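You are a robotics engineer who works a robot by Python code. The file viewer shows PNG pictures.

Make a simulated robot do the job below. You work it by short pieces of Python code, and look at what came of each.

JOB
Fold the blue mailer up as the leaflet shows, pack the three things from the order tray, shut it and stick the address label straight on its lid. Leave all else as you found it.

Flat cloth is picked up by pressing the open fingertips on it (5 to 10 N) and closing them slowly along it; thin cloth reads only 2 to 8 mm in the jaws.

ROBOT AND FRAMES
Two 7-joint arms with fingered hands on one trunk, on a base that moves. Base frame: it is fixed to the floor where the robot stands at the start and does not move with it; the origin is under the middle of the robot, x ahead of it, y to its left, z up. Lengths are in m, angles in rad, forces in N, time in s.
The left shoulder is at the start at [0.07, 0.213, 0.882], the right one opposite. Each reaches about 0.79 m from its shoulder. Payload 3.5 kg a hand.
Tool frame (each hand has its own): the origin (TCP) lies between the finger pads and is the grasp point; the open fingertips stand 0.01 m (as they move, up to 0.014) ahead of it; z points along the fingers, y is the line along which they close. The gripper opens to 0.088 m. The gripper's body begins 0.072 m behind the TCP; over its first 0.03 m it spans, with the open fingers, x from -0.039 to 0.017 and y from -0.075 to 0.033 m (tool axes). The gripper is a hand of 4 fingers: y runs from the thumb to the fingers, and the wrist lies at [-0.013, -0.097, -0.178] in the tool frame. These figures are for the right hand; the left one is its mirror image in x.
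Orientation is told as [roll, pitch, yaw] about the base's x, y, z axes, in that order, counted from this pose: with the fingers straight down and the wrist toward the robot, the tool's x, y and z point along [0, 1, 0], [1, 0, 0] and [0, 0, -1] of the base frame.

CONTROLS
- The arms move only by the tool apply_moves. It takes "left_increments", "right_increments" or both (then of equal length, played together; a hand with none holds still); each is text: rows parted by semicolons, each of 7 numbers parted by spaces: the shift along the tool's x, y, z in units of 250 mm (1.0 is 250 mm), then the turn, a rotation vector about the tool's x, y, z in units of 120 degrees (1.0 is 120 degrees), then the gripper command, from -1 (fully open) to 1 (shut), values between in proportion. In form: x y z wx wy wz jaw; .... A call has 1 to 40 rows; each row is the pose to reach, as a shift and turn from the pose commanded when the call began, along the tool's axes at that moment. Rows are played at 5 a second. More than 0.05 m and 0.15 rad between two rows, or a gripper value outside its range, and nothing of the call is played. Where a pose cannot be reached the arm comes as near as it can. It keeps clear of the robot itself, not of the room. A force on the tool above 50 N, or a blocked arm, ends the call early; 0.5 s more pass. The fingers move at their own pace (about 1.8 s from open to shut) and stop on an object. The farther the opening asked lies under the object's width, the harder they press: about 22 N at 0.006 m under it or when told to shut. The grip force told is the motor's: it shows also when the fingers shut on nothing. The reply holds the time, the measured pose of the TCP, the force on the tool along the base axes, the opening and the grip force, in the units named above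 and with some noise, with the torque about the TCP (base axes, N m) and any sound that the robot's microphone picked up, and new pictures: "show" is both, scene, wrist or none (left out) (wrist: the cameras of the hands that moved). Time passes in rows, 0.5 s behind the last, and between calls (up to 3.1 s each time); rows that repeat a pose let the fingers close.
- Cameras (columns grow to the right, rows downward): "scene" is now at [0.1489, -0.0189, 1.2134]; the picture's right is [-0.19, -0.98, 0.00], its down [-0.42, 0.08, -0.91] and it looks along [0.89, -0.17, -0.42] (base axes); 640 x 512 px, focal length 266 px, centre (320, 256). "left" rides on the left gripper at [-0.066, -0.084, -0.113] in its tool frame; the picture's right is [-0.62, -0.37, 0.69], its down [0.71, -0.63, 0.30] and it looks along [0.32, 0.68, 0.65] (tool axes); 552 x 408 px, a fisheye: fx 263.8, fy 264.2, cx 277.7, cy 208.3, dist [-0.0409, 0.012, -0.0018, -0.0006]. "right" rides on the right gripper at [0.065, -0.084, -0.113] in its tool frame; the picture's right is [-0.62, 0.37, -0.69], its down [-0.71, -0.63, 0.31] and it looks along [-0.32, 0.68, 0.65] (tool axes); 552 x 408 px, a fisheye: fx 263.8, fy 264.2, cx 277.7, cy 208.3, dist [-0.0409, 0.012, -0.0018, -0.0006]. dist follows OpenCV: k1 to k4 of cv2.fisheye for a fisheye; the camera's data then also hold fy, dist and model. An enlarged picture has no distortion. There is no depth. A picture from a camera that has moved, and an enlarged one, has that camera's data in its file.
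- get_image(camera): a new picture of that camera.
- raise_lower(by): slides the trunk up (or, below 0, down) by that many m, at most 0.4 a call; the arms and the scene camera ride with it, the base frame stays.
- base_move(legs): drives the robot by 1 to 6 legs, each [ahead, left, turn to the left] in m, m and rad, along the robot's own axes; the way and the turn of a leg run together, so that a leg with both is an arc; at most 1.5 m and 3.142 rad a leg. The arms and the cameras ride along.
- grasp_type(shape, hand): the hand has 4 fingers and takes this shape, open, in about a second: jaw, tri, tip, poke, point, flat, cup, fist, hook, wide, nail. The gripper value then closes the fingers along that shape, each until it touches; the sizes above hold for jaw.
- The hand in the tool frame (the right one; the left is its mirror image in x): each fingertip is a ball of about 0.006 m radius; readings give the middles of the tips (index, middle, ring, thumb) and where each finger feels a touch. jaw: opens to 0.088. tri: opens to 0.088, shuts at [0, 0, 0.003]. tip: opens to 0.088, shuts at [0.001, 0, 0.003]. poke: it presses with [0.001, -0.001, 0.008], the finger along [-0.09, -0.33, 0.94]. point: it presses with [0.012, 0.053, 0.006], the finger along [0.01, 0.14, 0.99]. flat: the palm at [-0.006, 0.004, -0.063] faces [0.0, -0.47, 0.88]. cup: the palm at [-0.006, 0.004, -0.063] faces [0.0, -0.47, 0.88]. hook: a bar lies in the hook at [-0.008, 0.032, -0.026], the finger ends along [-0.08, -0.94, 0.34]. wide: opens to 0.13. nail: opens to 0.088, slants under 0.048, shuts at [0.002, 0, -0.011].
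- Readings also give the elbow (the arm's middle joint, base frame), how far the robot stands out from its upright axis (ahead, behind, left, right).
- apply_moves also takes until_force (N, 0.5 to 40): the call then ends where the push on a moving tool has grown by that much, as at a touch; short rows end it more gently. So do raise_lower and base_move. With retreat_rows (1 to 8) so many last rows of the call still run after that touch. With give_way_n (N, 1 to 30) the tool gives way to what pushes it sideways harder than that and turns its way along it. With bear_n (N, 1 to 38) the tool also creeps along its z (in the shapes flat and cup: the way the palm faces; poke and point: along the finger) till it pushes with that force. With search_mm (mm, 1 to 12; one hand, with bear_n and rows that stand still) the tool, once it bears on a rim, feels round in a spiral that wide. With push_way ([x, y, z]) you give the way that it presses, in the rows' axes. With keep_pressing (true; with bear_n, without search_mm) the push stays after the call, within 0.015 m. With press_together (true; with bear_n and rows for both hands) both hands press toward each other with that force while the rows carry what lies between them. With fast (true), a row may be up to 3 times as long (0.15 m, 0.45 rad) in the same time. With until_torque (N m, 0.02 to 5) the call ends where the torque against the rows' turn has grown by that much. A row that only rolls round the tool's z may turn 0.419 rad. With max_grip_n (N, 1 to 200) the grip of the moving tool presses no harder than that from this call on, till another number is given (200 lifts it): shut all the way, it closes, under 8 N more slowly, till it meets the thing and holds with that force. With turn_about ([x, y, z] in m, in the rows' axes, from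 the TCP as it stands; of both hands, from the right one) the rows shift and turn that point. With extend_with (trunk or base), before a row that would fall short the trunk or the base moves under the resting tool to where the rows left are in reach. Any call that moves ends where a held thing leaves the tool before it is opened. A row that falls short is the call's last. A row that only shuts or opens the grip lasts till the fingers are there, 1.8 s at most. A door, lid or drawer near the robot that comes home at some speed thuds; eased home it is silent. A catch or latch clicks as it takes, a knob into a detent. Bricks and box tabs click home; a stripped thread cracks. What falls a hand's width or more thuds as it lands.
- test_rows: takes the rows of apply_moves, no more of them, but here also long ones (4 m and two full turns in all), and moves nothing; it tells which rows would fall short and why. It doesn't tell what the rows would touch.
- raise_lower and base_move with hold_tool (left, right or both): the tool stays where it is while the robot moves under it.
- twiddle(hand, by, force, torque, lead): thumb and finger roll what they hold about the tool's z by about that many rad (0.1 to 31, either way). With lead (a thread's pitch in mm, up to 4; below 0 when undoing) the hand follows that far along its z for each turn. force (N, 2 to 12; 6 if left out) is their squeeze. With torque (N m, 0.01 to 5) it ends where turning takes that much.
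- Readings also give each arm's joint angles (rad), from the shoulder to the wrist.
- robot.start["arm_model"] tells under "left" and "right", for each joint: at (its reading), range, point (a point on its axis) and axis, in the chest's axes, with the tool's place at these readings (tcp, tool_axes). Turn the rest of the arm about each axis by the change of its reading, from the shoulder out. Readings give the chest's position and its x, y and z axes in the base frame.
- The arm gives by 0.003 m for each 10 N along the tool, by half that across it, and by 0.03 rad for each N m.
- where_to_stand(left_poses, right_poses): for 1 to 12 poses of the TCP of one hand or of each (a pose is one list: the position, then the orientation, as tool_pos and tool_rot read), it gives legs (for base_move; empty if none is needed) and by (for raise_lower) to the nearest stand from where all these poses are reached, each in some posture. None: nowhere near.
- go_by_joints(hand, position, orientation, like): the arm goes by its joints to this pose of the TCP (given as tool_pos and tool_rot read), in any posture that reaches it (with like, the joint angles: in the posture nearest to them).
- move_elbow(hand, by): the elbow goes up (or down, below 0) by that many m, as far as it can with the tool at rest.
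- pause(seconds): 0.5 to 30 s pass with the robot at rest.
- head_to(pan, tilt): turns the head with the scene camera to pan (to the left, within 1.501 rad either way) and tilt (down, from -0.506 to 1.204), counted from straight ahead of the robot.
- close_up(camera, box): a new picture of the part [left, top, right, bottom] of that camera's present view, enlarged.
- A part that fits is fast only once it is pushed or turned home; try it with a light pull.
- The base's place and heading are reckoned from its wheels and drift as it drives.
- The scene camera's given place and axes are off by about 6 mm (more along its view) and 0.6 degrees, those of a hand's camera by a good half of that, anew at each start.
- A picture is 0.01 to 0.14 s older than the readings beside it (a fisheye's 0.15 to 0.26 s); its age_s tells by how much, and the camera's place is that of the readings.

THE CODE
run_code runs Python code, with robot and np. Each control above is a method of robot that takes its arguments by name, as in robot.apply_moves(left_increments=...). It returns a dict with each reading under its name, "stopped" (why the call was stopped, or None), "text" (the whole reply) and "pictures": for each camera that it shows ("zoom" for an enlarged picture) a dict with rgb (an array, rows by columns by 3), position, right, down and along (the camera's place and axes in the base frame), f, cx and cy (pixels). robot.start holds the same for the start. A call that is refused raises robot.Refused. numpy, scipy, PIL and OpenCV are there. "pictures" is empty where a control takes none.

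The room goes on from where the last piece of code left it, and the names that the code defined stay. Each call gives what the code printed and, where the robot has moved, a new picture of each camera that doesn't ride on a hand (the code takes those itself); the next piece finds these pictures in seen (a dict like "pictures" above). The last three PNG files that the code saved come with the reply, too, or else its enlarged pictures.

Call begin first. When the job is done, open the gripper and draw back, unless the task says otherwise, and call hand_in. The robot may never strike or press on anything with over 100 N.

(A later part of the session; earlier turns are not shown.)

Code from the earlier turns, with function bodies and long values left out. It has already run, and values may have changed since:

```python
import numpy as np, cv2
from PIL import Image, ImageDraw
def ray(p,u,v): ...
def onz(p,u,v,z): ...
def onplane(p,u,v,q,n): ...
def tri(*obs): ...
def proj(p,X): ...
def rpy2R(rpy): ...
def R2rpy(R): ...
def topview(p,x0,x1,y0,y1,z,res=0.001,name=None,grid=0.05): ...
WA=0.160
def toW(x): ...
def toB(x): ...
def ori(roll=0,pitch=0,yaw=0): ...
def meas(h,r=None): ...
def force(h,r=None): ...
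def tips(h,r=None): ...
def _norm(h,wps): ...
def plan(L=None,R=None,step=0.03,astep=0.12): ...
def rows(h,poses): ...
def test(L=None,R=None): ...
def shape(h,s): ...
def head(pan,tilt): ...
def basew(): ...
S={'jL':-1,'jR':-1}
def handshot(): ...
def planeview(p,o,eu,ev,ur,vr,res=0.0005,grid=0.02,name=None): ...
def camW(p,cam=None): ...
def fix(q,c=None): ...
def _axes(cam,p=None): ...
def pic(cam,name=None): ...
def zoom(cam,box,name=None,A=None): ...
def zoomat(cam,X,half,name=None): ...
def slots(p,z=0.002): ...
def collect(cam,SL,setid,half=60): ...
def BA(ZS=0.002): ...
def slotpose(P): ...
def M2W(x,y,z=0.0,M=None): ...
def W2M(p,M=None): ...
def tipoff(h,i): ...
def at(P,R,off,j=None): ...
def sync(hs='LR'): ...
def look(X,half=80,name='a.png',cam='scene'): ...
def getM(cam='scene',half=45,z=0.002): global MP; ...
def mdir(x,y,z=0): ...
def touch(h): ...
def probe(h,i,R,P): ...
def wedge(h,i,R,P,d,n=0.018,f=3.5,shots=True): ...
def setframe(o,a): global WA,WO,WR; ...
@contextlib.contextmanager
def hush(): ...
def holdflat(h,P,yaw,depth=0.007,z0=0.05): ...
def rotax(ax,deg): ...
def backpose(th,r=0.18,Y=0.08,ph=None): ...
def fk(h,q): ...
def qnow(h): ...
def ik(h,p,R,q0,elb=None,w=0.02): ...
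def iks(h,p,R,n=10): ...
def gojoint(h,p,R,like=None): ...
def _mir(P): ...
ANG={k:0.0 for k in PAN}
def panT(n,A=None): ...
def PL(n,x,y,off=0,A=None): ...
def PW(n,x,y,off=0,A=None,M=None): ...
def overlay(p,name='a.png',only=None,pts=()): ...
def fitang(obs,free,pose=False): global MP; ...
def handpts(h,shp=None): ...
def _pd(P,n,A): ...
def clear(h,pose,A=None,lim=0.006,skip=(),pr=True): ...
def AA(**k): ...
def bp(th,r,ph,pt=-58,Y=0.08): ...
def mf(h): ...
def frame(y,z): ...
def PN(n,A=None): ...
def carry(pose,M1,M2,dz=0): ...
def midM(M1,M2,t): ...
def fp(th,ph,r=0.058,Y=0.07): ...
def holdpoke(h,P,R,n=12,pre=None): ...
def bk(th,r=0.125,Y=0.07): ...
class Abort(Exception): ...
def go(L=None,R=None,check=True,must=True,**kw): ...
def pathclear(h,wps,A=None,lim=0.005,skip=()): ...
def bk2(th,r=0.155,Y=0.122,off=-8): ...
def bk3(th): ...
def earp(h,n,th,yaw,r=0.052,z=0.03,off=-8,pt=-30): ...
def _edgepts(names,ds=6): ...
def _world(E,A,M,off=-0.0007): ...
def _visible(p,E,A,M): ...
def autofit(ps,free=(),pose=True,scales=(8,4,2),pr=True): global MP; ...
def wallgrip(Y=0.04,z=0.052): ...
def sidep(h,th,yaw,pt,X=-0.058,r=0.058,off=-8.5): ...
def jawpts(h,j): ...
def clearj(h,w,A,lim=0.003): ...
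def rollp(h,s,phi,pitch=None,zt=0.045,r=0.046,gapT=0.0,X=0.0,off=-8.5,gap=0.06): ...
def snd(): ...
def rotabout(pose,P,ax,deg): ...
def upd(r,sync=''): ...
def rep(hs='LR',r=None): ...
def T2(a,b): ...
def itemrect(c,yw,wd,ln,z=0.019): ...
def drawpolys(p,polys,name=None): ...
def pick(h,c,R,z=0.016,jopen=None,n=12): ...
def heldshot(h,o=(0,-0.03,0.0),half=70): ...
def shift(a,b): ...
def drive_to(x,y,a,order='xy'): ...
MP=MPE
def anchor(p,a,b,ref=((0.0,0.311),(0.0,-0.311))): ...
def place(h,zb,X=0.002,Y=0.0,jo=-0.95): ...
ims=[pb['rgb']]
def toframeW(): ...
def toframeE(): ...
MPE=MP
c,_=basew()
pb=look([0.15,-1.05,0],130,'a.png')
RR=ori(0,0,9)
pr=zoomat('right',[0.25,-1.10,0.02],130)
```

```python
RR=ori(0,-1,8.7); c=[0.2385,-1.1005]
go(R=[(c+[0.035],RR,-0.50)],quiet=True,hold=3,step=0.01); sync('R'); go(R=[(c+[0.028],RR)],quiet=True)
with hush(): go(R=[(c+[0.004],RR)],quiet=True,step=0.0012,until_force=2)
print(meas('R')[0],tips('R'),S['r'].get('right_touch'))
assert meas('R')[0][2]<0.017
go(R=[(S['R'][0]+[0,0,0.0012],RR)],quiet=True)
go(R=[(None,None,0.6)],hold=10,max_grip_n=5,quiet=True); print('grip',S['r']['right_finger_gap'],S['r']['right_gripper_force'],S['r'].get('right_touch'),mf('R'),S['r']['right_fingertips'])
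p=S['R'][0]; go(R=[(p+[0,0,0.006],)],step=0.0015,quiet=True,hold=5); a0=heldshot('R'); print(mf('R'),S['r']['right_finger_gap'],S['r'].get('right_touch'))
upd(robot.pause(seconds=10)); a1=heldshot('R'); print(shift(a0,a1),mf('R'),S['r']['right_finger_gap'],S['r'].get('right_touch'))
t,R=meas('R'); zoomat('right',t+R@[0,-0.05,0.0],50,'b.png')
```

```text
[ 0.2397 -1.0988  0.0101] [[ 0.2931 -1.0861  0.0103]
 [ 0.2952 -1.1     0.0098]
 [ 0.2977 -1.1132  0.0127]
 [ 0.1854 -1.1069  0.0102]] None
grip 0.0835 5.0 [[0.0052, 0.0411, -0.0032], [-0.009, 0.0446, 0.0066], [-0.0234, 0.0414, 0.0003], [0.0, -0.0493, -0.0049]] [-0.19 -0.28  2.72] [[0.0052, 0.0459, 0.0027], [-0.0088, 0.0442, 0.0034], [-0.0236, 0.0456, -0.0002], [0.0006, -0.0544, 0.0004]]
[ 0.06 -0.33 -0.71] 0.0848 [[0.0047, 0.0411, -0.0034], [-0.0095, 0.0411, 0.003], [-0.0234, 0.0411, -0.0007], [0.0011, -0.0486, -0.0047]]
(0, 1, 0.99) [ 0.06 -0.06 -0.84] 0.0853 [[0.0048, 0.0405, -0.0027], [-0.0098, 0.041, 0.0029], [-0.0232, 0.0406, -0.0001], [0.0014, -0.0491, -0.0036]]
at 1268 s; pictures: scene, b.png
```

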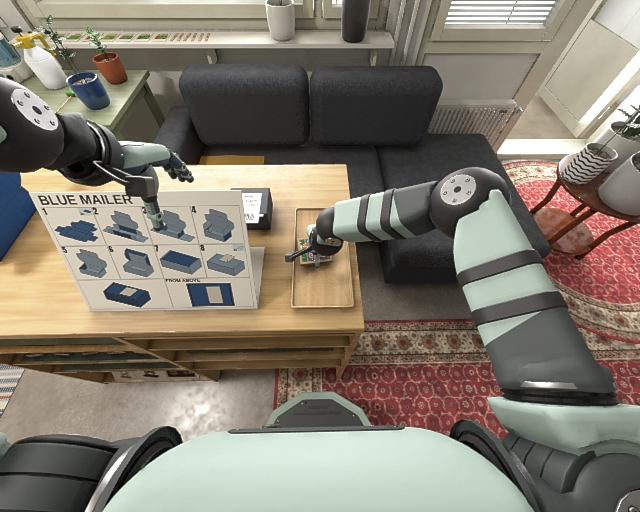

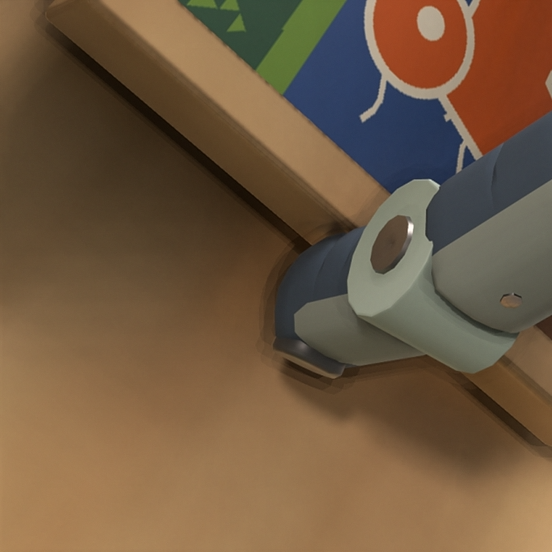

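```python
p=S['R'][0]; go(R=[(p+[0,-0.01,0.012],)],step=0.002,quiet=True,hold=2); a0=heldshot('R'); p=S['R'][0]
go(R=[(p+[0,0,0.015],),(p,),(p+[0,0.02,0.005],),(p+[0,-0.02,0.005],),(p+[0.02,0,0.005],),(p+[-0.02,0,0.005],),(p,)],step=0.045,quiet=True,hold=3)
print(shift(a0,heldshot('R')),mf('R'),S['r']['right_finger_gap'],S['r'].get('right_touch'))
upd(robot.pause(seconds=25)); print(shift(a0,heldshot('R')),mf('R'),S['r']['right_finger_gap'],S['r'].get('right_touch'))
t,R=meas('R'); zoomat('right',t+R@[0,-0.05,0.0],50,'b.png')
```

```text
(-1, 0, 0.99) [ 0.08  0.01 -0.67] 0.0859 [[0.0055, 0.0405, -0.002], [-0.0087, 0.0406, 0.0026], [-0.0226, 0.0412, 0.0003], [-0.0005, -0.0489, -0.0052]]
(-1, 0, 1.0) [ 0.01  0.05 -0.73] 0.0859 [[0.0045, 0.0409, -0.0016], [-0.0092, 0.0411, 0.0032], [-0.0228, 0.0411, 0.0008], [0.0, -0.0495, -0.0046]]
at 1301 s; pictures: scene, b.png
```

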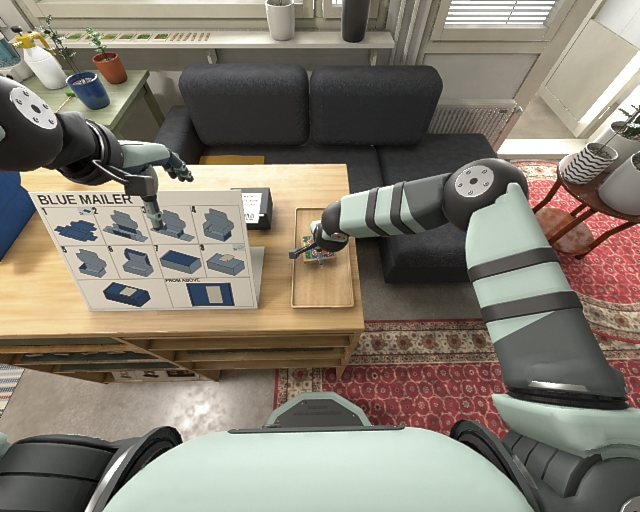

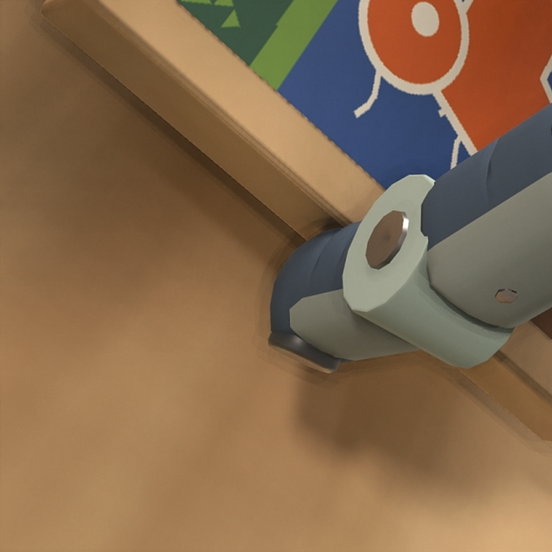

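```python
go(R=[([0.24,-1.13,0.12],ori(0,0,9)),([0.15,-1.26,0.30],ori(0,0,10)),([0.095,-1.30,0.35],ori(0,0,10))],quiet=True,step=0.015)
aR=heldshot('R')
drive_to(-0.43,-1.10,0); drive_to(-0.43,0.44,0); print(shift(aR,heldshot('R')))
drive_to(0.315,0.45,-np.pi/2); drive_to(0.315,0.37,-np.pi/2)
toframeE(); print(basew(),shift(aR,heldshot('R')),S['r']['right_finger_gap'])
head(0,1.0); MP=MPE; pb=look([0.1,0,0.04],150,'a.png')
```

```text
(array([-0.4323, -1.1001,  0.3658]), np.float64(-0.002527299946618192))
(array([-0.4369,  0.4812,  0.3638]), np.float64(0.032775504761943526))
(11, -6, 0.85)
(array([0.3375, 0.4423, 0.3634]), np.float64(-1.5643415874094158))
(array([0.3142, 0.3689, 0.3643]), np.float64(-1.5619879835262507))
(array([-0.3699,  0.0037,  0.3638]), np.float64(0.008906479647486573)) (7, -3, 0.83) 0.0851
at 1335 s; pictures: scene, a.png
```

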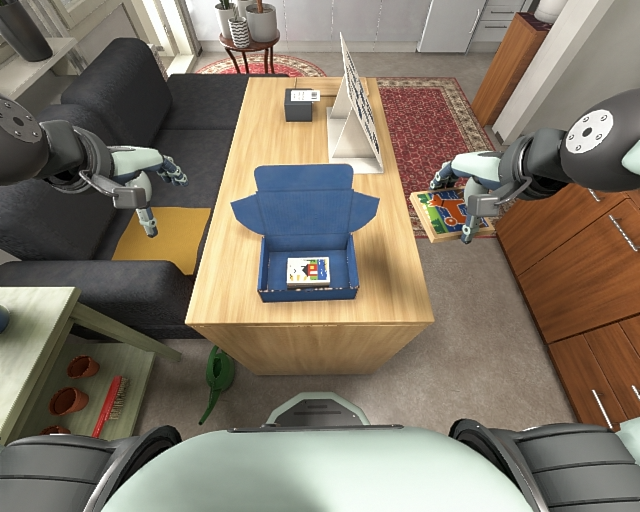

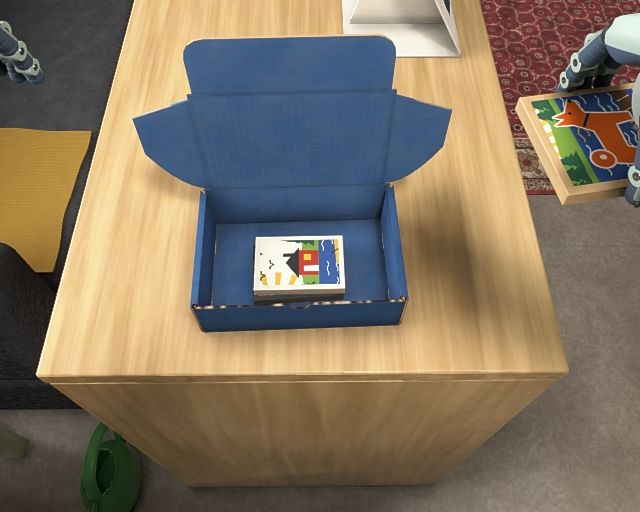

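```python
anchor(pb,(37,377),(568,372))
pb=look(M2W(0,0,0.08),140,None); autofit(pb,['lid'],scales=(8,8,4,2))
place('R',0.028,X=0.004,Y=0.0,jo=-0.5)
pb=look(M2W(0,0,0.07),110,'a.png'); autofit(pb,['lid','back','front','flL','flR'])
pr=zoomat('right',M2W(0,0,0.05),130,'b.png')
```

```text
[-0.0379  0.3299  0.    ] [-0.0328 -0.2911  0.    ] 0.620976866776663
shift [-0.0353  0.0194  0.    ] 0.4663709552442374 (array([-0.3352, -0.0128,  0.3649]), np.float64(0.0007667709428035453))
fit {'lid': -3.5} [0.1342 0.0056] 1.9 inl 0.68
R path of 27 {}
down [0.0024 0.     0.0405] True
[]
fit {'lid': -11.0, 'back': 94.0, 'front': 88.8, 'flL': -3.6, 'flR': -3.0} [0.1343 0.0056] 1.8 inl 0.65
at 1364 s; pictures: scene, a.png, b.png
```

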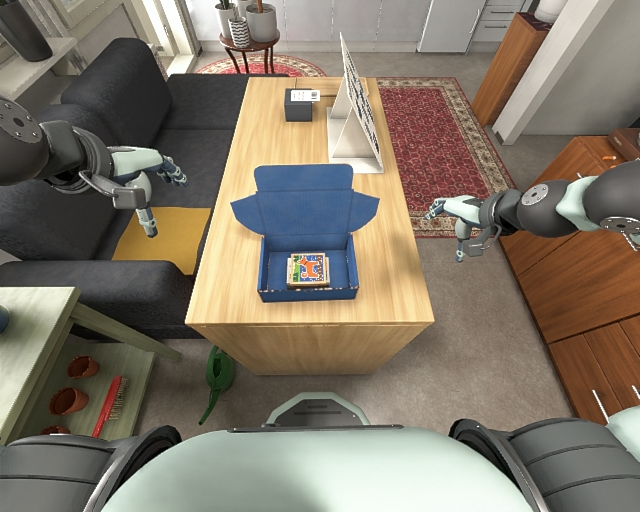

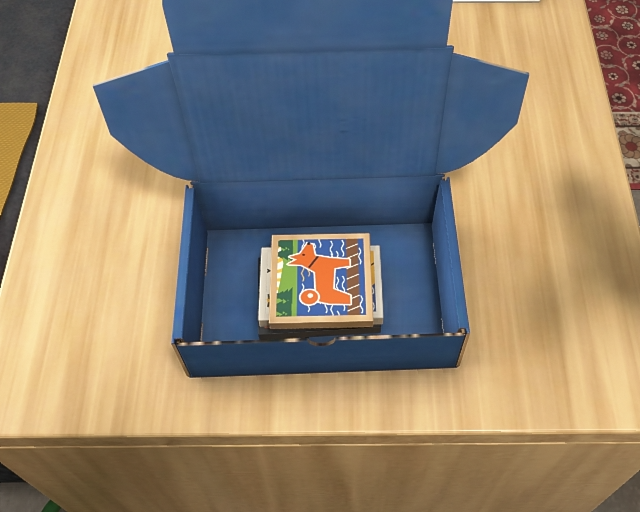

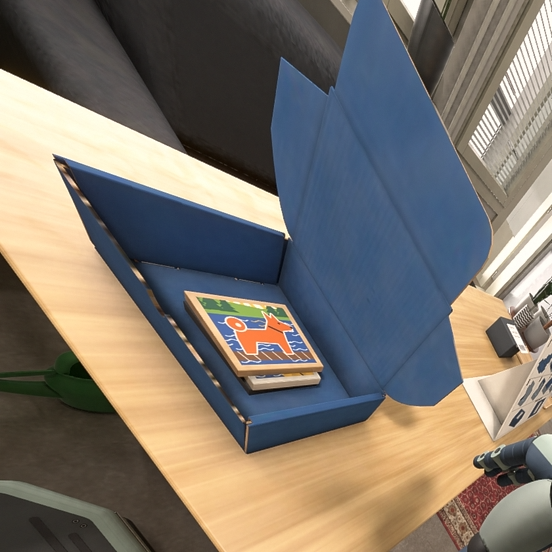

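```python
shape('R','jaw'); sync()
go(L=[([0.09,0.29,0.2],ori(0,0,-15))],quiet=True); upd(robot.pause(seconds=1))
ps=look(M2W(0.03,0,0.14),135,None); pl=zoomat('left',M2W(0.05,0,0.14),150); pr=zoomat('right',M2W(0.05,0,0.14),150)
ANG.update(back=91,lid=-5,tuck=0,flL=0,flR=0)
autofit([ps,pl,pr],['back','lid','tuck','flL','flR','front'])
a=overlay(ps,'a.png',['front','back','lid','tuck','flL','flR','tL','tR']); Image.fromarray(np.hstack([overlay(p,None,['front','back','lid','tuck','flL','flR','tL','tR']) for p in (pl,pr)])).save('b.png')
```

```text
fit {'back': 96.5, 'lid': -14.1, 'tuck': 5.8, 'flL': -6.0, 'flR': -5.4, 'front': 91.2} [0.1347 0.0052] 1.8 inl 0.64
at 1371 s; pictures: scene, a.png, b.png
```

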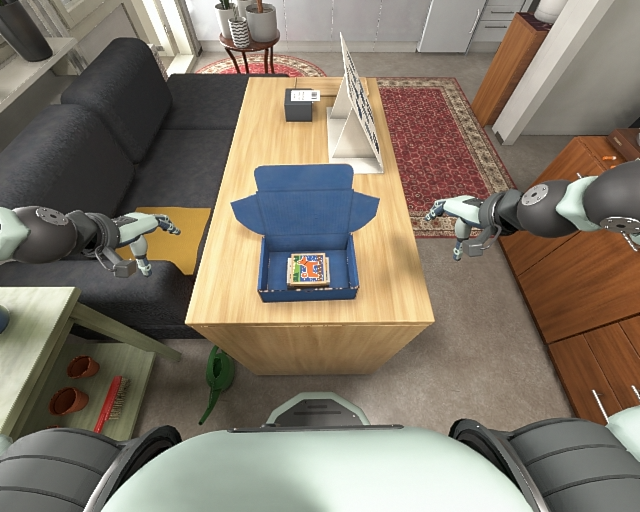

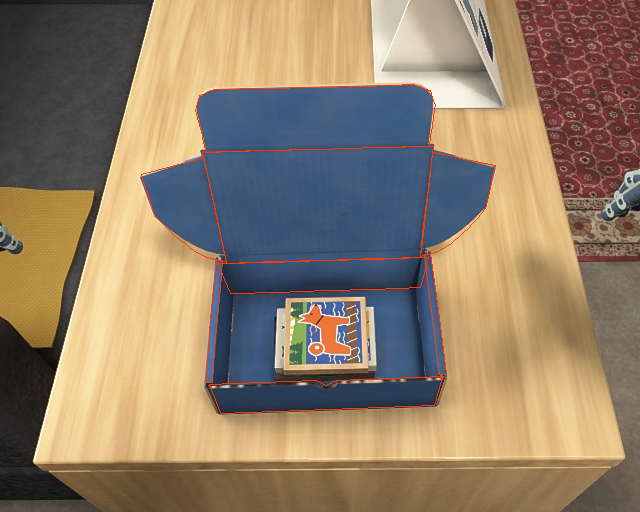

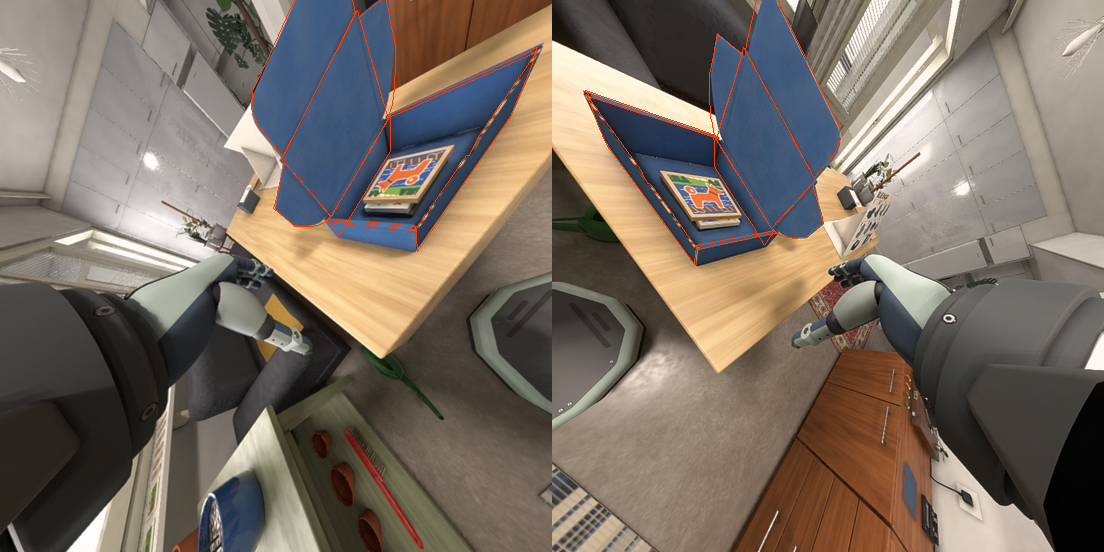

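```python
ANG.update(back=90,lid=-4.4,tuck=2.5,flL=-4,flR=-4,front=90); yawM=np.degrees(MP[1])
def tuckp(th,rho,r=0.045):
    return (PW('tuck',305+r*1000,3,-1,AA(tuck=th)),ori(0,4.4-rho,yawM))
TP=[(2.5,2.5),(15,17),(30,32),(45,45),(60,56),(75,66),(90,75),(104,82)]
go(R=[(None,None,0.0)],hold=2,quiet=True)
g=tuckp(*TP[0]); w=[(M2W(0.0,-0.15,0.34),ori(0,0,yawM+5)),(g[0]+[0,0,0.07],g[1]),g]
pathclear('R',w,lim=0.006)
for a in TP[3:]: clearj('R',tuckp(*a)+(1.0,),AA(tuck=a[0]),0.008)
test(R=w+[tuckp(*a) for a in TP[1:]])
```

```text
R path of 29 {}
{'tip0:tuck': -2, 'tip1:tuck': -2, 'tip2:tuck': -2, 'thumb:tuck': -2}
{'tip0:tuck': -2, 'tip1:tuck': -2, 'tip2:tuck': -2, 'thumb:tuck': -2}
{'tip0:tuck': -2, 'tip1:tuck': -3, 'tip2:tuck': -2, 'thumb:tuck': -2, 'thip:tuck': 8}
{'tip0:tuck': -3, 'tip1:tuck': -3, 'tip2:tuck': -2, 'thumb:tuck': -2, 'thip:tuck': 5}
{'tip0:tuck': -3, 'tip1:tuck': -4, 'tip2:tuck': -2, 'thumb:tuck': -2, 'thip:tuck': 3}
right hand would fall short: row 9, 10, 11, 12 (row 9: the arm would meet the robot's body; short by 0.011 m and 0.192 rad; another posture of the arm reaches the last pose; with extend_with the robot looks for a place from which the rows are in reach)
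right fingertips at the last pose, as now bent (base frame): [[0.844, 0.445, 1.125], [0.83, 0.442, 1.126], [0.816, 0.441, 1.127], [0.836, 0.456, 1.07]]
at 1377 s; pictures: scene
```

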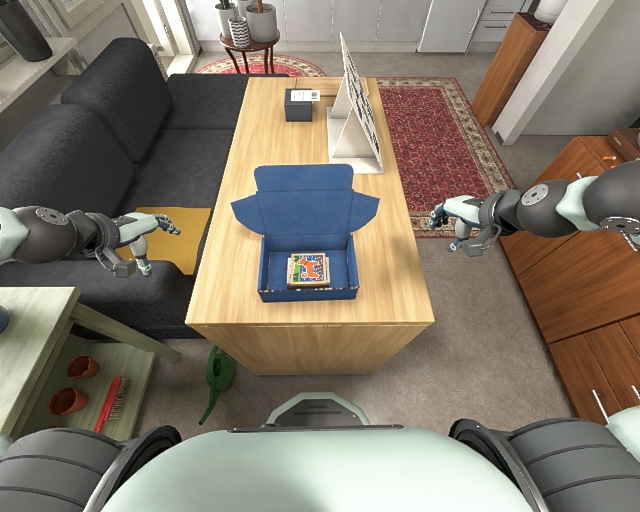

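```python
print(qnow('R'),basew())
def tuckp(th,rho,r=0.045,Y=-30):
    return (PW('tuck',305+r*1000,Y,-1,AA(tuck=th)),ori(0,4.4-rho,yawM))
for a in (TP[0],TP[4],TP[-1]):
    for q,e in iks('R',*tuckp(*a),8): print(a,q.round(2),e.round(2))
g=tuckp(*TP[0]); w=[(M2W(0.0,-0.15,0.34),ori(0,0,yawM+5)),(g[0]+[0,0,0.07],g[1]),g]
test(R=w+[tuckp(*a) for a in TP[1:]])
```

```text
[ 2.641  1.136  0.719  2.288  0.951  0.068 -0.782] (array([-0.3341, -0.012 ,  0.3643]), np.float64(0.0007667709428035453))
(2.5, 2.5) [ 2.35  0.05  0.97  1.49  0.97 -0.2  -0.14] [-0.04 -0.21  0.56]
(60, 56) [ 1.69  0.42  1.25  2.18  0.13  1.71 -1.15] [ 0.01 -0.32  0.38]
(60, 56) [ 1.82  0.37  1.04  2.18 -0.21  1.71 -1.29] [ 0.01 -0.31  0.41]
right hand would fall short: row 9, 10, 11, 12 (row 9: the arm would meet the robot's body; short by 0.009 m and 0.14 rad; another posture of the arm reaches the last pose; with extend_with the robot looks for a place from which the rows are in reach)
right fingertips at the last pose, as now bent (base frame): [[0.812, 0.438, 1.126], [0.798, 0.435, 1.126], [0.784, 0.434, 1.127], [0.804, 0.449, 1.07]]
at 1379 s; pictures: scene
```

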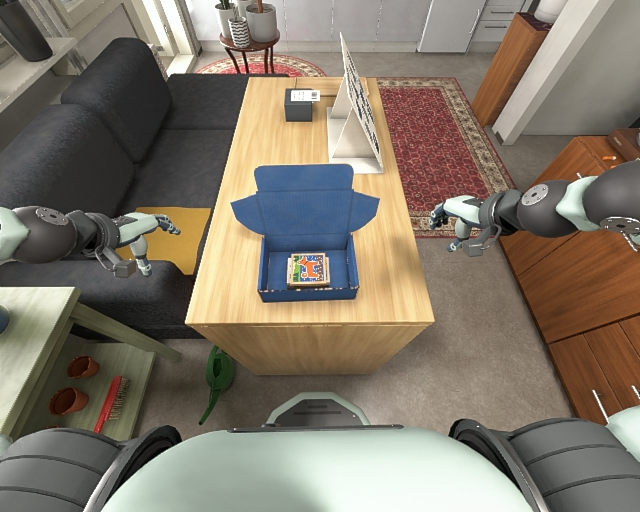

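```python
upd(robot.raise_lower(by=-0.13,hold_tool='both')); sync()
def tuckp(th,rho,r=0.044,Y=-5,sl=28):
    return (PW('tuck',305+r*1000,Y,-1,AA(tuck=th)),ori(0,4.4-rho,yawM)@rotax([0,1,0],sl))
g=tuckp(*TP[0]); print(g[1]@[-0.013,-0.097,-0.178])
w=[(M2W(0.0,-0.2,0.32),g[1]),(g[0]+[0,-0.02,0.07],g[1]),g]
pathclear('R',w,lim=0.006)
for a in TP[3:]: clearj('R',tuckp(*a)+(1.0,),AA(tuck=a[0]),0.008)
test(R=w+[tuckp(*a) for a in TP[1:]])
```

```text
[-0.089  -0.0978  0.1542]
R path of 28 {}
{'tip0:tuck': -2, 'tip1:tuck': -2, 'tip2:tuck': -2, 'thumb:tuck': -2}
{'tip0:tuck': -2, 'tip1:tuck': -2, 'tip2:tuck': -3, 'thumb:tuck': -2}
{'tip0:tuck': -2, 'tip1:tuck': -3, 'tip2:tuck': -4, 'thumb:tuck': -2}
{'tip0:tuck': -2, 'tip1:tuck': -4, 'tip2:tuck': -5, 'thumb:tuck': -2, 'thip:tuck': 6}
{'tip0:tuck': -2, 'tip1:tuck': -5, 'tip2:tuck': -6, 'thumb:tuck': -2, 'thip:tuck': 3}
every row is in reach
right fingertips at the last pose, as now bent (base frame): [[0.839, 0.444, 1.127], [0.828, 0.435, 1.126], [0.816, 0.428, 1.126], [0.831, 0.454, 1.071]]
at 1386 s; pictures: scene
```

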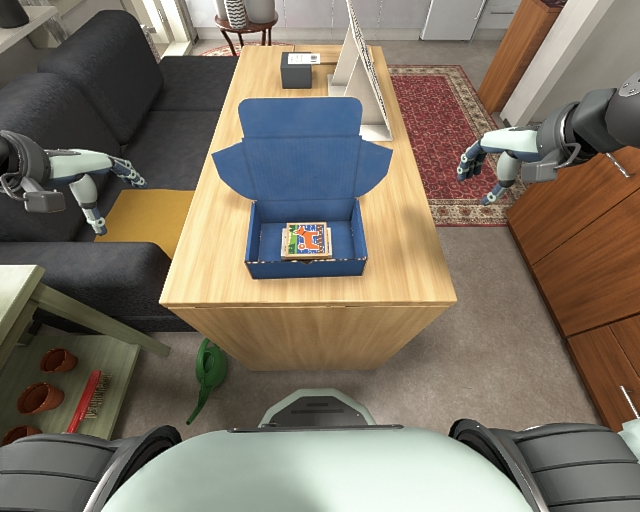

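```python
go(R=w[:2],quiet=True,step=0.025); sync('R'); go(R=w[2:],quiet=True,step=0.008,until_force=3); assert not S['r']['stopped']
go(R=[(None,None,0.75)],hold=2,quiet=True); go(R=[(None,None,1)],hold=4,max_grip_n=18,quiet=True); print(touch('R'),mf('R'))
go(R=[tuckp(*a) for a in TP[1:4]],step=0.003,astep=0.05,hold=3,quiet=True,until_force=14); print(mf('R'),S['r']['right_finger_gap'],touch('R'))
ANG['tuck']=45; upd(robot.pause(seconds=0.5)); ps=look(M2W(0.03,0,0.14),150,None); pl=zoomat('left',M2W(0.05,0,0.17),120)
autofit([ps,pl],['lid','tuck'],scales=(8,8,4,2)); only=['front','back','lid','tuck','flL','flR']
overlay(ps,'a.png',only); overlay(pl,'b.png',only)
```

```text
[[0.0903, -0.0027, 0.2708], [0.0906, -0.0134, 0.2644], [0.0885, -0.0257, 0.2603], [0.0871, -0.0053, 0.2699]] [ 0.34  0.02 -0.03]
[-1.01  1.54  7.82] 0.0001 [[0.062, 0.0031, 0.2687], [0.0637, -0.0103, 0.2623], [0.0649, -0.0246, 0.2578], [0.0606, -0.0017, 0.2642]]
fit {'lid': 5.6, 'tuck': 48.4} [0.1397 0.0081] 1.3 inl 0.74
at 1407 s; pictures: scene, a.png, b.png
```

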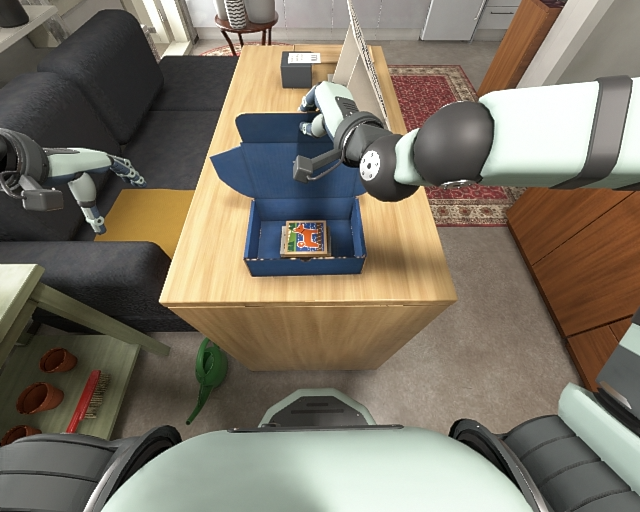

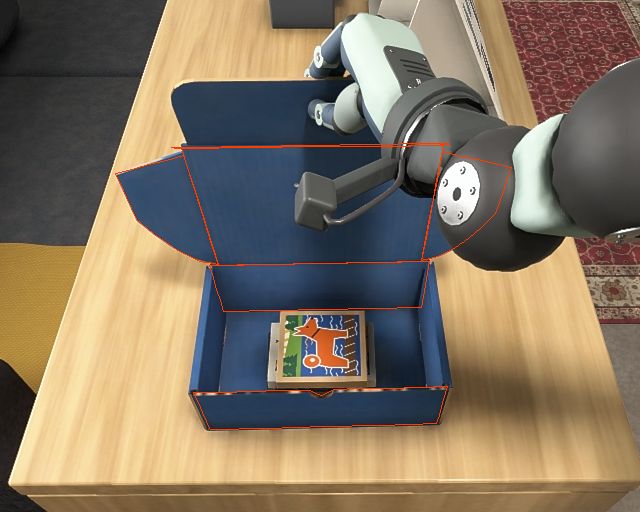

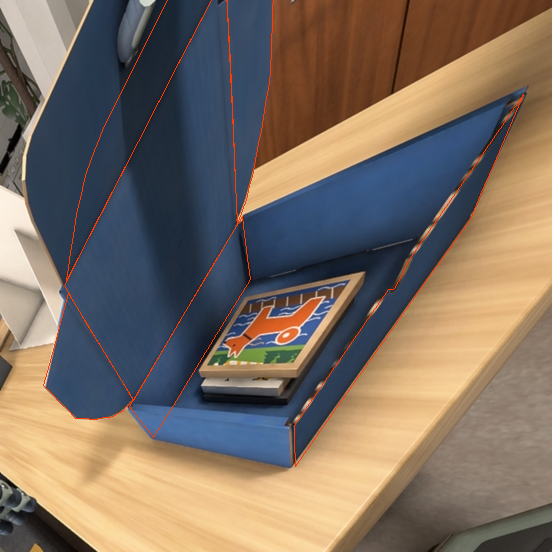

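```python
import inspect
s=open('lib.py').read()
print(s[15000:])
p=pic('scene','s.png'); pr=pic('right','r.png'); pl=pic('left','l.png')
```

```text
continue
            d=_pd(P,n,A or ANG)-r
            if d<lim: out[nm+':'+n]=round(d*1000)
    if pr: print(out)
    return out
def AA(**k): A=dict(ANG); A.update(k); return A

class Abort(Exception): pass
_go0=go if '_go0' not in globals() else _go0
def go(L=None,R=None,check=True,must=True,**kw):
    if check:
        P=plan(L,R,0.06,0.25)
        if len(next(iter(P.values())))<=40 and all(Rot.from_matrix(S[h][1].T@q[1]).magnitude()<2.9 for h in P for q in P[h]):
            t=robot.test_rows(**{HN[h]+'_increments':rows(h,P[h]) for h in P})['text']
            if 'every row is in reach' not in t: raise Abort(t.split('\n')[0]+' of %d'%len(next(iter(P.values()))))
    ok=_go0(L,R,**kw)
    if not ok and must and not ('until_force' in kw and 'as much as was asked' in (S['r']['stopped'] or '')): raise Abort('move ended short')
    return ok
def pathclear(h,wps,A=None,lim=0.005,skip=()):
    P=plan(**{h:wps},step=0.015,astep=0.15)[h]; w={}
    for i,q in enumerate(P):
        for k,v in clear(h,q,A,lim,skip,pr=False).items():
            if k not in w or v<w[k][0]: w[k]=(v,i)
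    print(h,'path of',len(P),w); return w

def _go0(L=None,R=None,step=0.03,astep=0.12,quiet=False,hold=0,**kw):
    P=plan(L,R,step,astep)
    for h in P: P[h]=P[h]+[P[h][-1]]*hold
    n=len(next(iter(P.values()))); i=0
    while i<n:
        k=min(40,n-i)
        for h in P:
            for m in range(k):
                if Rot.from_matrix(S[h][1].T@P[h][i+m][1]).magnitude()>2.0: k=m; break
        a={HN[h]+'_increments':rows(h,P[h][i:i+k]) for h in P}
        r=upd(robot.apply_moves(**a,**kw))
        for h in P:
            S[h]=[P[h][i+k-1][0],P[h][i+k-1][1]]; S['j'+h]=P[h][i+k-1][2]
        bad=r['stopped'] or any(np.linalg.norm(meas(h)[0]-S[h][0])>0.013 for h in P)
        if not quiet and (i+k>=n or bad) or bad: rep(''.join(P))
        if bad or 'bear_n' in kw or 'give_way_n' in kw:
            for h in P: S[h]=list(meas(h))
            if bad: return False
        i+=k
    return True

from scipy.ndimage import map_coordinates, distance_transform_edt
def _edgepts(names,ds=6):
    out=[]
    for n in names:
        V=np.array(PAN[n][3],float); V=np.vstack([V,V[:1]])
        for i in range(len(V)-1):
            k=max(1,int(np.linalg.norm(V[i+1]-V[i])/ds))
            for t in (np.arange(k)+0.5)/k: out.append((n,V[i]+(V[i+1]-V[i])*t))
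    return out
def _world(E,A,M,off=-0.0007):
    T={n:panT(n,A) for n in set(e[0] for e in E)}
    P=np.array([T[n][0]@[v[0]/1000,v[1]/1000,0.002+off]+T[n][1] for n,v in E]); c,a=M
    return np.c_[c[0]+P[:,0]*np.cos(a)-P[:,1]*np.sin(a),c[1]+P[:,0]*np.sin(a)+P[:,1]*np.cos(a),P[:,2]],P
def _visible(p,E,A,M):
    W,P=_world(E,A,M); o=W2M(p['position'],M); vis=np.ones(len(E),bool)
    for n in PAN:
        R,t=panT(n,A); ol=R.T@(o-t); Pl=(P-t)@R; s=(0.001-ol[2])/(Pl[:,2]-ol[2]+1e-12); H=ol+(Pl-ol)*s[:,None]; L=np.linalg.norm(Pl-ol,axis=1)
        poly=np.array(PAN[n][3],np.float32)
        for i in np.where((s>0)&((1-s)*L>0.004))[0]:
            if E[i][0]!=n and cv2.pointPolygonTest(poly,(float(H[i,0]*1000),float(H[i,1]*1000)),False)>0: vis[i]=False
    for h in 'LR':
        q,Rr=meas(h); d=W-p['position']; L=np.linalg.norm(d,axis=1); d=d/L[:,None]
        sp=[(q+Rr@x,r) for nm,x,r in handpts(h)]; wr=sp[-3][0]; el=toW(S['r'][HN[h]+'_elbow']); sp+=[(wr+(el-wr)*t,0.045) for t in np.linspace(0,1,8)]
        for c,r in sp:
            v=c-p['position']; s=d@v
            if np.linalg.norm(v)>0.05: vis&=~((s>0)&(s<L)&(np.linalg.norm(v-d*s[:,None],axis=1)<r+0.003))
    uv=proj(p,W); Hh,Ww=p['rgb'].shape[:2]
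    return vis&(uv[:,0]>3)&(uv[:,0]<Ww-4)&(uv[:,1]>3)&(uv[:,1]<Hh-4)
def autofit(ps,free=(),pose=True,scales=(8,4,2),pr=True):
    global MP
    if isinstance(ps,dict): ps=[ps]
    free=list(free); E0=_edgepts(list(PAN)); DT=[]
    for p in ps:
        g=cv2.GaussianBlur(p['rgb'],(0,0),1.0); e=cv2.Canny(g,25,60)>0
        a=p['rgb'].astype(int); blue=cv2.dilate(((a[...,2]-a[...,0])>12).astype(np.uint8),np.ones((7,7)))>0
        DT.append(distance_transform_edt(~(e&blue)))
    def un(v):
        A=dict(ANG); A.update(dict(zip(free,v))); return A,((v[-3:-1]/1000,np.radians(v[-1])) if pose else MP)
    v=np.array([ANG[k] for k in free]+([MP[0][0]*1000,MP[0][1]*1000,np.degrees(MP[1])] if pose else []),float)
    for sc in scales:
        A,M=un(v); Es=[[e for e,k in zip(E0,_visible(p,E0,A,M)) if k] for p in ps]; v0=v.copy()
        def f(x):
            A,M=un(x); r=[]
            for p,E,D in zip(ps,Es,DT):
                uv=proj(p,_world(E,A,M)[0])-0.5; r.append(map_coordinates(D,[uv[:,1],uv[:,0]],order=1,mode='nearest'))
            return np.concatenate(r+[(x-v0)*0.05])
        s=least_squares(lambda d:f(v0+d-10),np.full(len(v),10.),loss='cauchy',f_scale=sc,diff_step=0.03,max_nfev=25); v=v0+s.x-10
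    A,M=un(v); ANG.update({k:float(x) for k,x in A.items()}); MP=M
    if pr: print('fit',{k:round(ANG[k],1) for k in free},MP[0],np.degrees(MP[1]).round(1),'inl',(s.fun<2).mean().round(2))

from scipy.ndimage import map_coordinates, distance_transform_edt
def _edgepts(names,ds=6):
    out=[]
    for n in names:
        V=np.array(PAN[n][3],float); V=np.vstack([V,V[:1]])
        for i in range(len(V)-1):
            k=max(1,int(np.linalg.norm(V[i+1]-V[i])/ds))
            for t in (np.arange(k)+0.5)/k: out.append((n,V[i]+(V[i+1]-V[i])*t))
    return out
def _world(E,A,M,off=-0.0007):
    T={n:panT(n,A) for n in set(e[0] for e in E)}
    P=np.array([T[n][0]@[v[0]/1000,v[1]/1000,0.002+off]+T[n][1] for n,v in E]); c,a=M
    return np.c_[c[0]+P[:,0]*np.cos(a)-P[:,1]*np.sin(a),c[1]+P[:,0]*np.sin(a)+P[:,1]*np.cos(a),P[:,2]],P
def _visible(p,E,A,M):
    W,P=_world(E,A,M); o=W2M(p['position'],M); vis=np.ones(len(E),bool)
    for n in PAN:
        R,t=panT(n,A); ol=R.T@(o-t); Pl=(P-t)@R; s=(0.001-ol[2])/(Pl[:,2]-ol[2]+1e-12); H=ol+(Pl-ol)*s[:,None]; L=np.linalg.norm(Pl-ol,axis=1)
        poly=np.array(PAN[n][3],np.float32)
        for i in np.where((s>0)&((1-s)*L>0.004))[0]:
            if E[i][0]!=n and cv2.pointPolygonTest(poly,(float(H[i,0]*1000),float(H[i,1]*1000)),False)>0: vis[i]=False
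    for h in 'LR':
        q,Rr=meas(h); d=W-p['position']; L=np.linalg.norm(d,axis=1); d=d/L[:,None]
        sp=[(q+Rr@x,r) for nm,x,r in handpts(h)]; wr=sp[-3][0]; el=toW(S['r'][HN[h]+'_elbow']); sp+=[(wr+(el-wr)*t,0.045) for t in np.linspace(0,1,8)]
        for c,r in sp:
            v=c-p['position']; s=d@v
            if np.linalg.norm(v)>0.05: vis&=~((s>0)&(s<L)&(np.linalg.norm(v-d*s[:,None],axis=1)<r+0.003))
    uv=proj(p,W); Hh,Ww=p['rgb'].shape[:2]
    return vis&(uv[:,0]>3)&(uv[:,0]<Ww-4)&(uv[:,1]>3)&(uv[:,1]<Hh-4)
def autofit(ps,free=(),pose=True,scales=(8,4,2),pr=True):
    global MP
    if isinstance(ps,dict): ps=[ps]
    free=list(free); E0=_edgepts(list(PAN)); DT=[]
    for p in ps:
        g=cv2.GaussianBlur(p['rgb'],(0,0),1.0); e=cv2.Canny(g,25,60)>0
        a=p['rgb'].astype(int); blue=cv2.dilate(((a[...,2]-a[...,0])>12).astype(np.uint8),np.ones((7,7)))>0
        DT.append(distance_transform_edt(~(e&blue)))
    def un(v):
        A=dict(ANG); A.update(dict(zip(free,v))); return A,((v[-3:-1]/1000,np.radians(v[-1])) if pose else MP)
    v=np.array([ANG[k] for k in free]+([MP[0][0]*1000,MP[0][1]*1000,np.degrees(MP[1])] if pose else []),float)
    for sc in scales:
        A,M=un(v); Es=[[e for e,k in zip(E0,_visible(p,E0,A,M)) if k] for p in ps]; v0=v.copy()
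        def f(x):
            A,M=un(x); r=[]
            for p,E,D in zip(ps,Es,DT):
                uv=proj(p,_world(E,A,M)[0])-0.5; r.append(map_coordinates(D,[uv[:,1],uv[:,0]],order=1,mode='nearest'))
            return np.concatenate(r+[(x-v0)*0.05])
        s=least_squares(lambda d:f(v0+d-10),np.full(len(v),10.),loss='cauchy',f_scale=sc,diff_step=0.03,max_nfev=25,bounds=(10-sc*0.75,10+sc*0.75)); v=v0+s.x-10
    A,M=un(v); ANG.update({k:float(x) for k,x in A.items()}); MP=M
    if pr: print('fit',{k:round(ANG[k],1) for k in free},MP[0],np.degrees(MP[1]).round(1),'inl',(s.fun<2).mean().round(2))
at 1409 s; pictures: s.png, r.png, l.png
```

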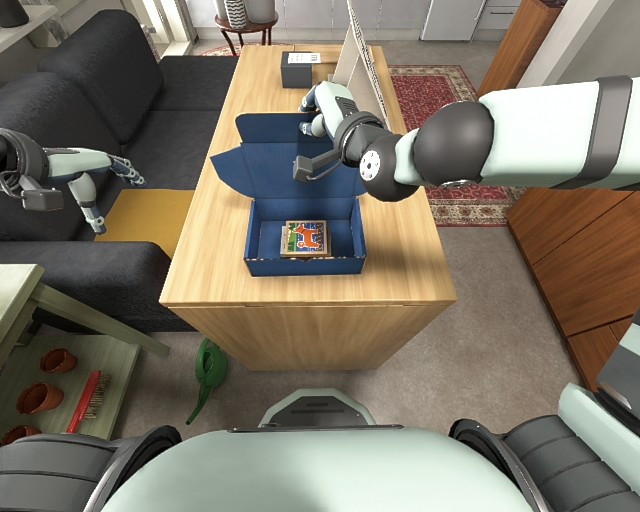

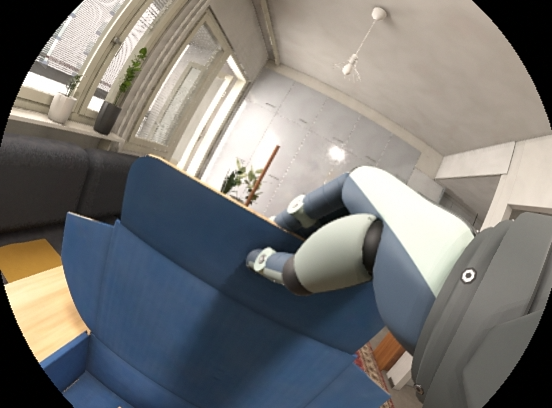

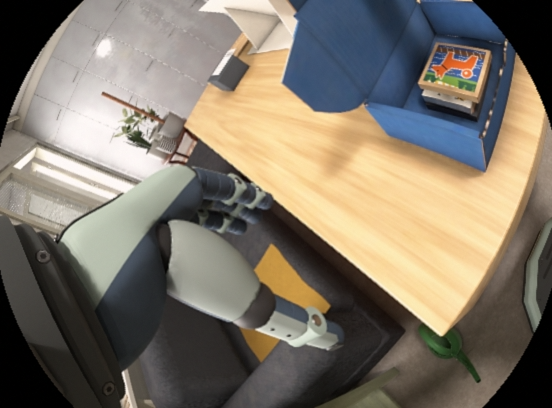

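```python
RL=frame(mdir(1,0,0),mdir(0,-1,0))
tgt=(M2W(0.10,0.27,0.17),RL,None)
print(qnow('L'))
print(iks('L',tgt[0],tgt[1],6))
test(L=[tgt]); pathclear('L',[tgt],lim=0.03)
```

```text
[ 2.808  1.208  0.963  2.101  1.309 -0.243 -0.918]
[(array([ 1.616 ,  1.2403,  1.1884,  1.4047, -0.4049, -0.7277,  0.0882]), array([-0.1493,  0.4713,  0.2263])), (array([ 1.8397,  1.1665,  0.7879,  1.3638, -0.6855, -0.6745,  0.2621]), array([-0.135 ,  0.4642,  0.2476]))]
every row is in reach
left fingertips at the last pose, as now bent (base frame): [[1.122, 0.403, 1.055], [1.121, 0.401, 1.041], [1.124, 0.402, 1.027], [1.102, 0.501, 1.05]]
L path of 11 {}
at 1412 s; pictures: scene
```

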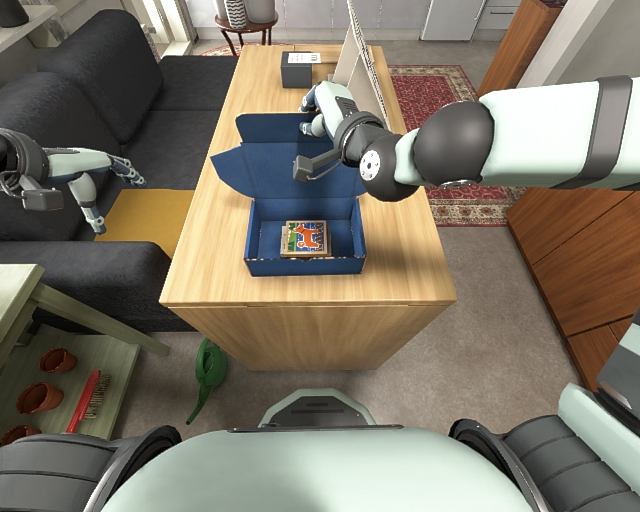

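```python
go(L=[tgt]); print(qnow('L'))
pl=pic('left','l.png'); pr=pic('right'); p=look(M2W(0.06,0,0.16),120,'s.png')
print(meas('R'),tips('R'))
```

```text
L p [0.234  0.28   0.1696] rpy [-90.2   0.2   1.1] F [-0.3 -0.5  0.5] gap 0.0806 gf 0.1 err [ 0.3 -0.3 -0.4] elb [-0.17  0.47  0.23]
[ 1.614  1.251  1.203  1.422 -0.389 -0.726  0.084]
(array([0.1946, 0.0032, 0.2663]), array([[-0.3283,  0.7576,  0.5642],
       [ 0.873 ,  0.0153,  0.4874],
       [ 0.3606,  0.6526, -0.6664]])) [[ 0.1996  0.0099  0.2692]
 [ 0.2023 -0.0027  0.2651]
 [ 0.2041 -0.017   0.2602]
 [ 0.1921  0.0055  0.2626]]
at 1418 s; pictures: scene, l.png, s.png
```

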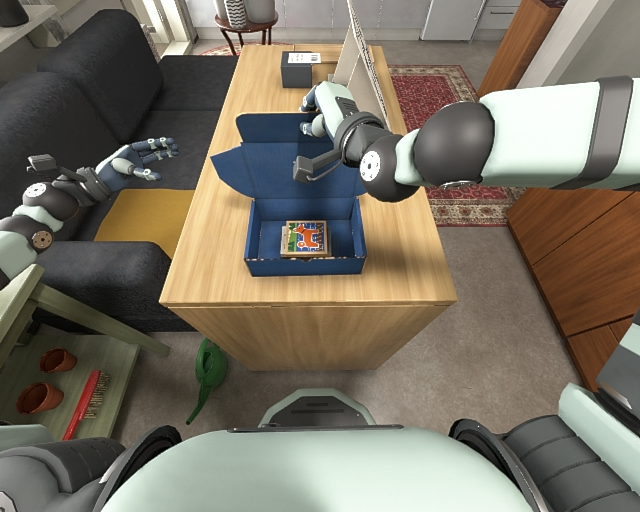

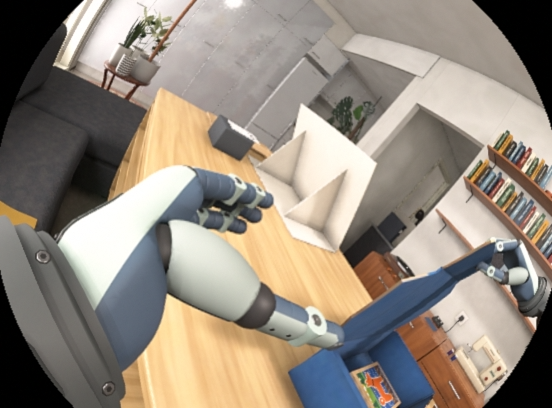

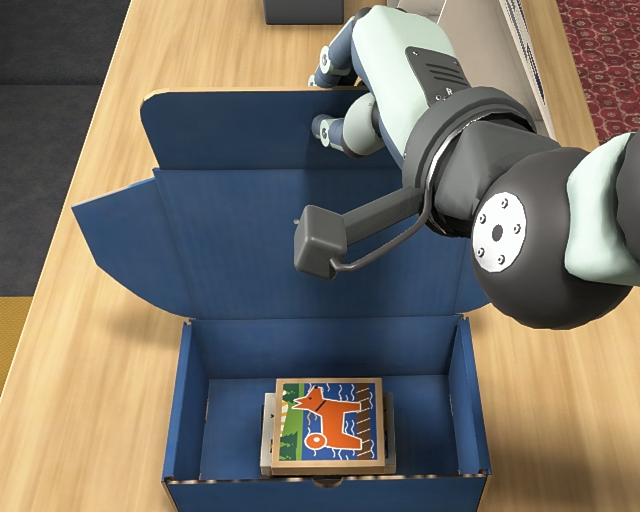

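```python
RL2=rotax([0,0,1],-25)@rotax(mdir(1,0,0),15)@RL
tgt=(M2W(0.06,0.30,0.19),RL2,None)
go(L=[tgt])
pl=pic('left'); zl=zoomat('left',M2W(0.06,0.08,0.17),130,'l.png')
ANG['lid']=5; ANG['tuck']=15
overlay(zl,'a.png',only=['lid','tuck','flL','back','sL'])
```

```text
L p [0.1935 0.3101 0.1901] rpy [-75.5   0.2 -23.9] F [-0.3 -0.1  0. ] gap 0.0806 gf 0.0 err [0.4 0.8 0.1] elb [-0.13  0.45  0.26]
at 1423 s; pictures: scene, l.png, a.png
```

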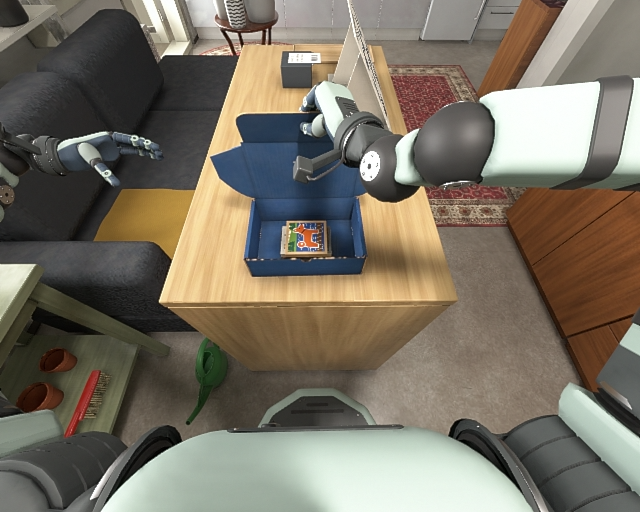

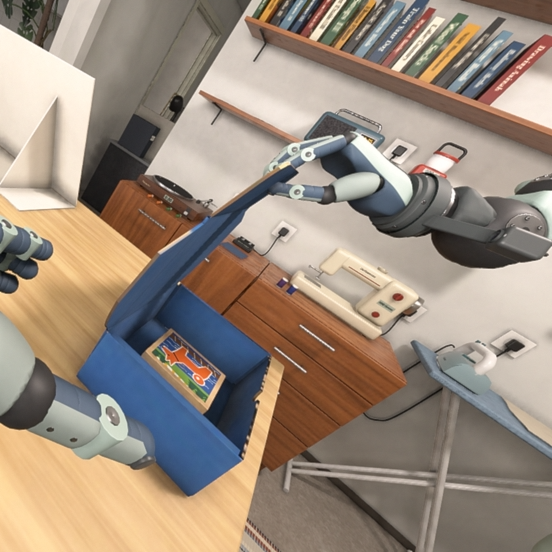

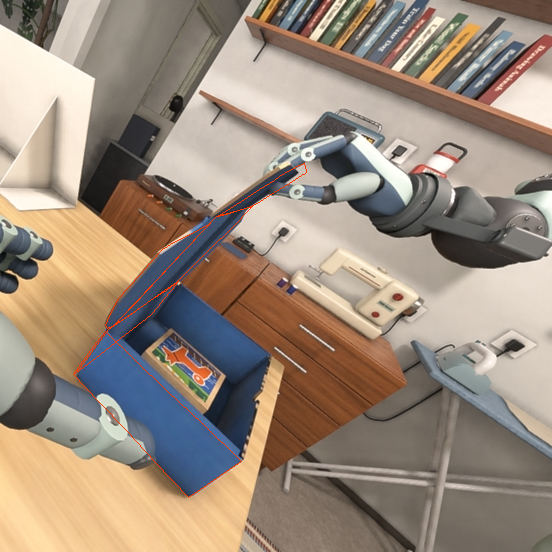

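```python
def tuckp(th,rho,r=0.043,Y=-5,sl=28,lid=-4.4):
    return (PW('tuck',305+r*1000,Y,-1,AA(tuck=th,lid=lid)),ori(0,4.4-rho,yawM)@rotax([0,1,0],sl))
print(S['R'][0],[tuckp(*t)[0] for t in [(45,45),(60,56),(75,66),(90,75),(104,82)]])
go(R=[tuckp(52,52),tuckp(60,56)],step=0.005,astep=0.05,until_force=12)
zl=zoomat('left',M2W(0.06,0.08,0.17),130,'l.png')
print(mf('R'),touch('R'))
```

```text
[0.1966 0.0021 0.2626] [array([0.2021, 0.0045, 0.2619]), array([0.1945, 0.0043, 0.2537]), array([0.1891, 0.0042, 0.2438]), array([0.1866, 0.0042, 0.2329]), array([0.1868, 0.0042, 0.2224])]
R p [0.191  0.0018 0.2622] rpy [ 29.2 -52.    0.8] F [-2.3 -2.5 13.3] gap 0.0001 gf 18.1 err [-3.5 -2.6  8.5] elb [-0.08 -0.35  0.42]
[-2.32 -2.5  13.3 ] [[0.0532, -0.0017, 0.2646], [0.0569, -0.014, 0.2587], [0.0581, -0.028, 0.2551], [0.0524, -0.0064, 0.2597]]
at 1427 s; pictures: scene, l.png
```

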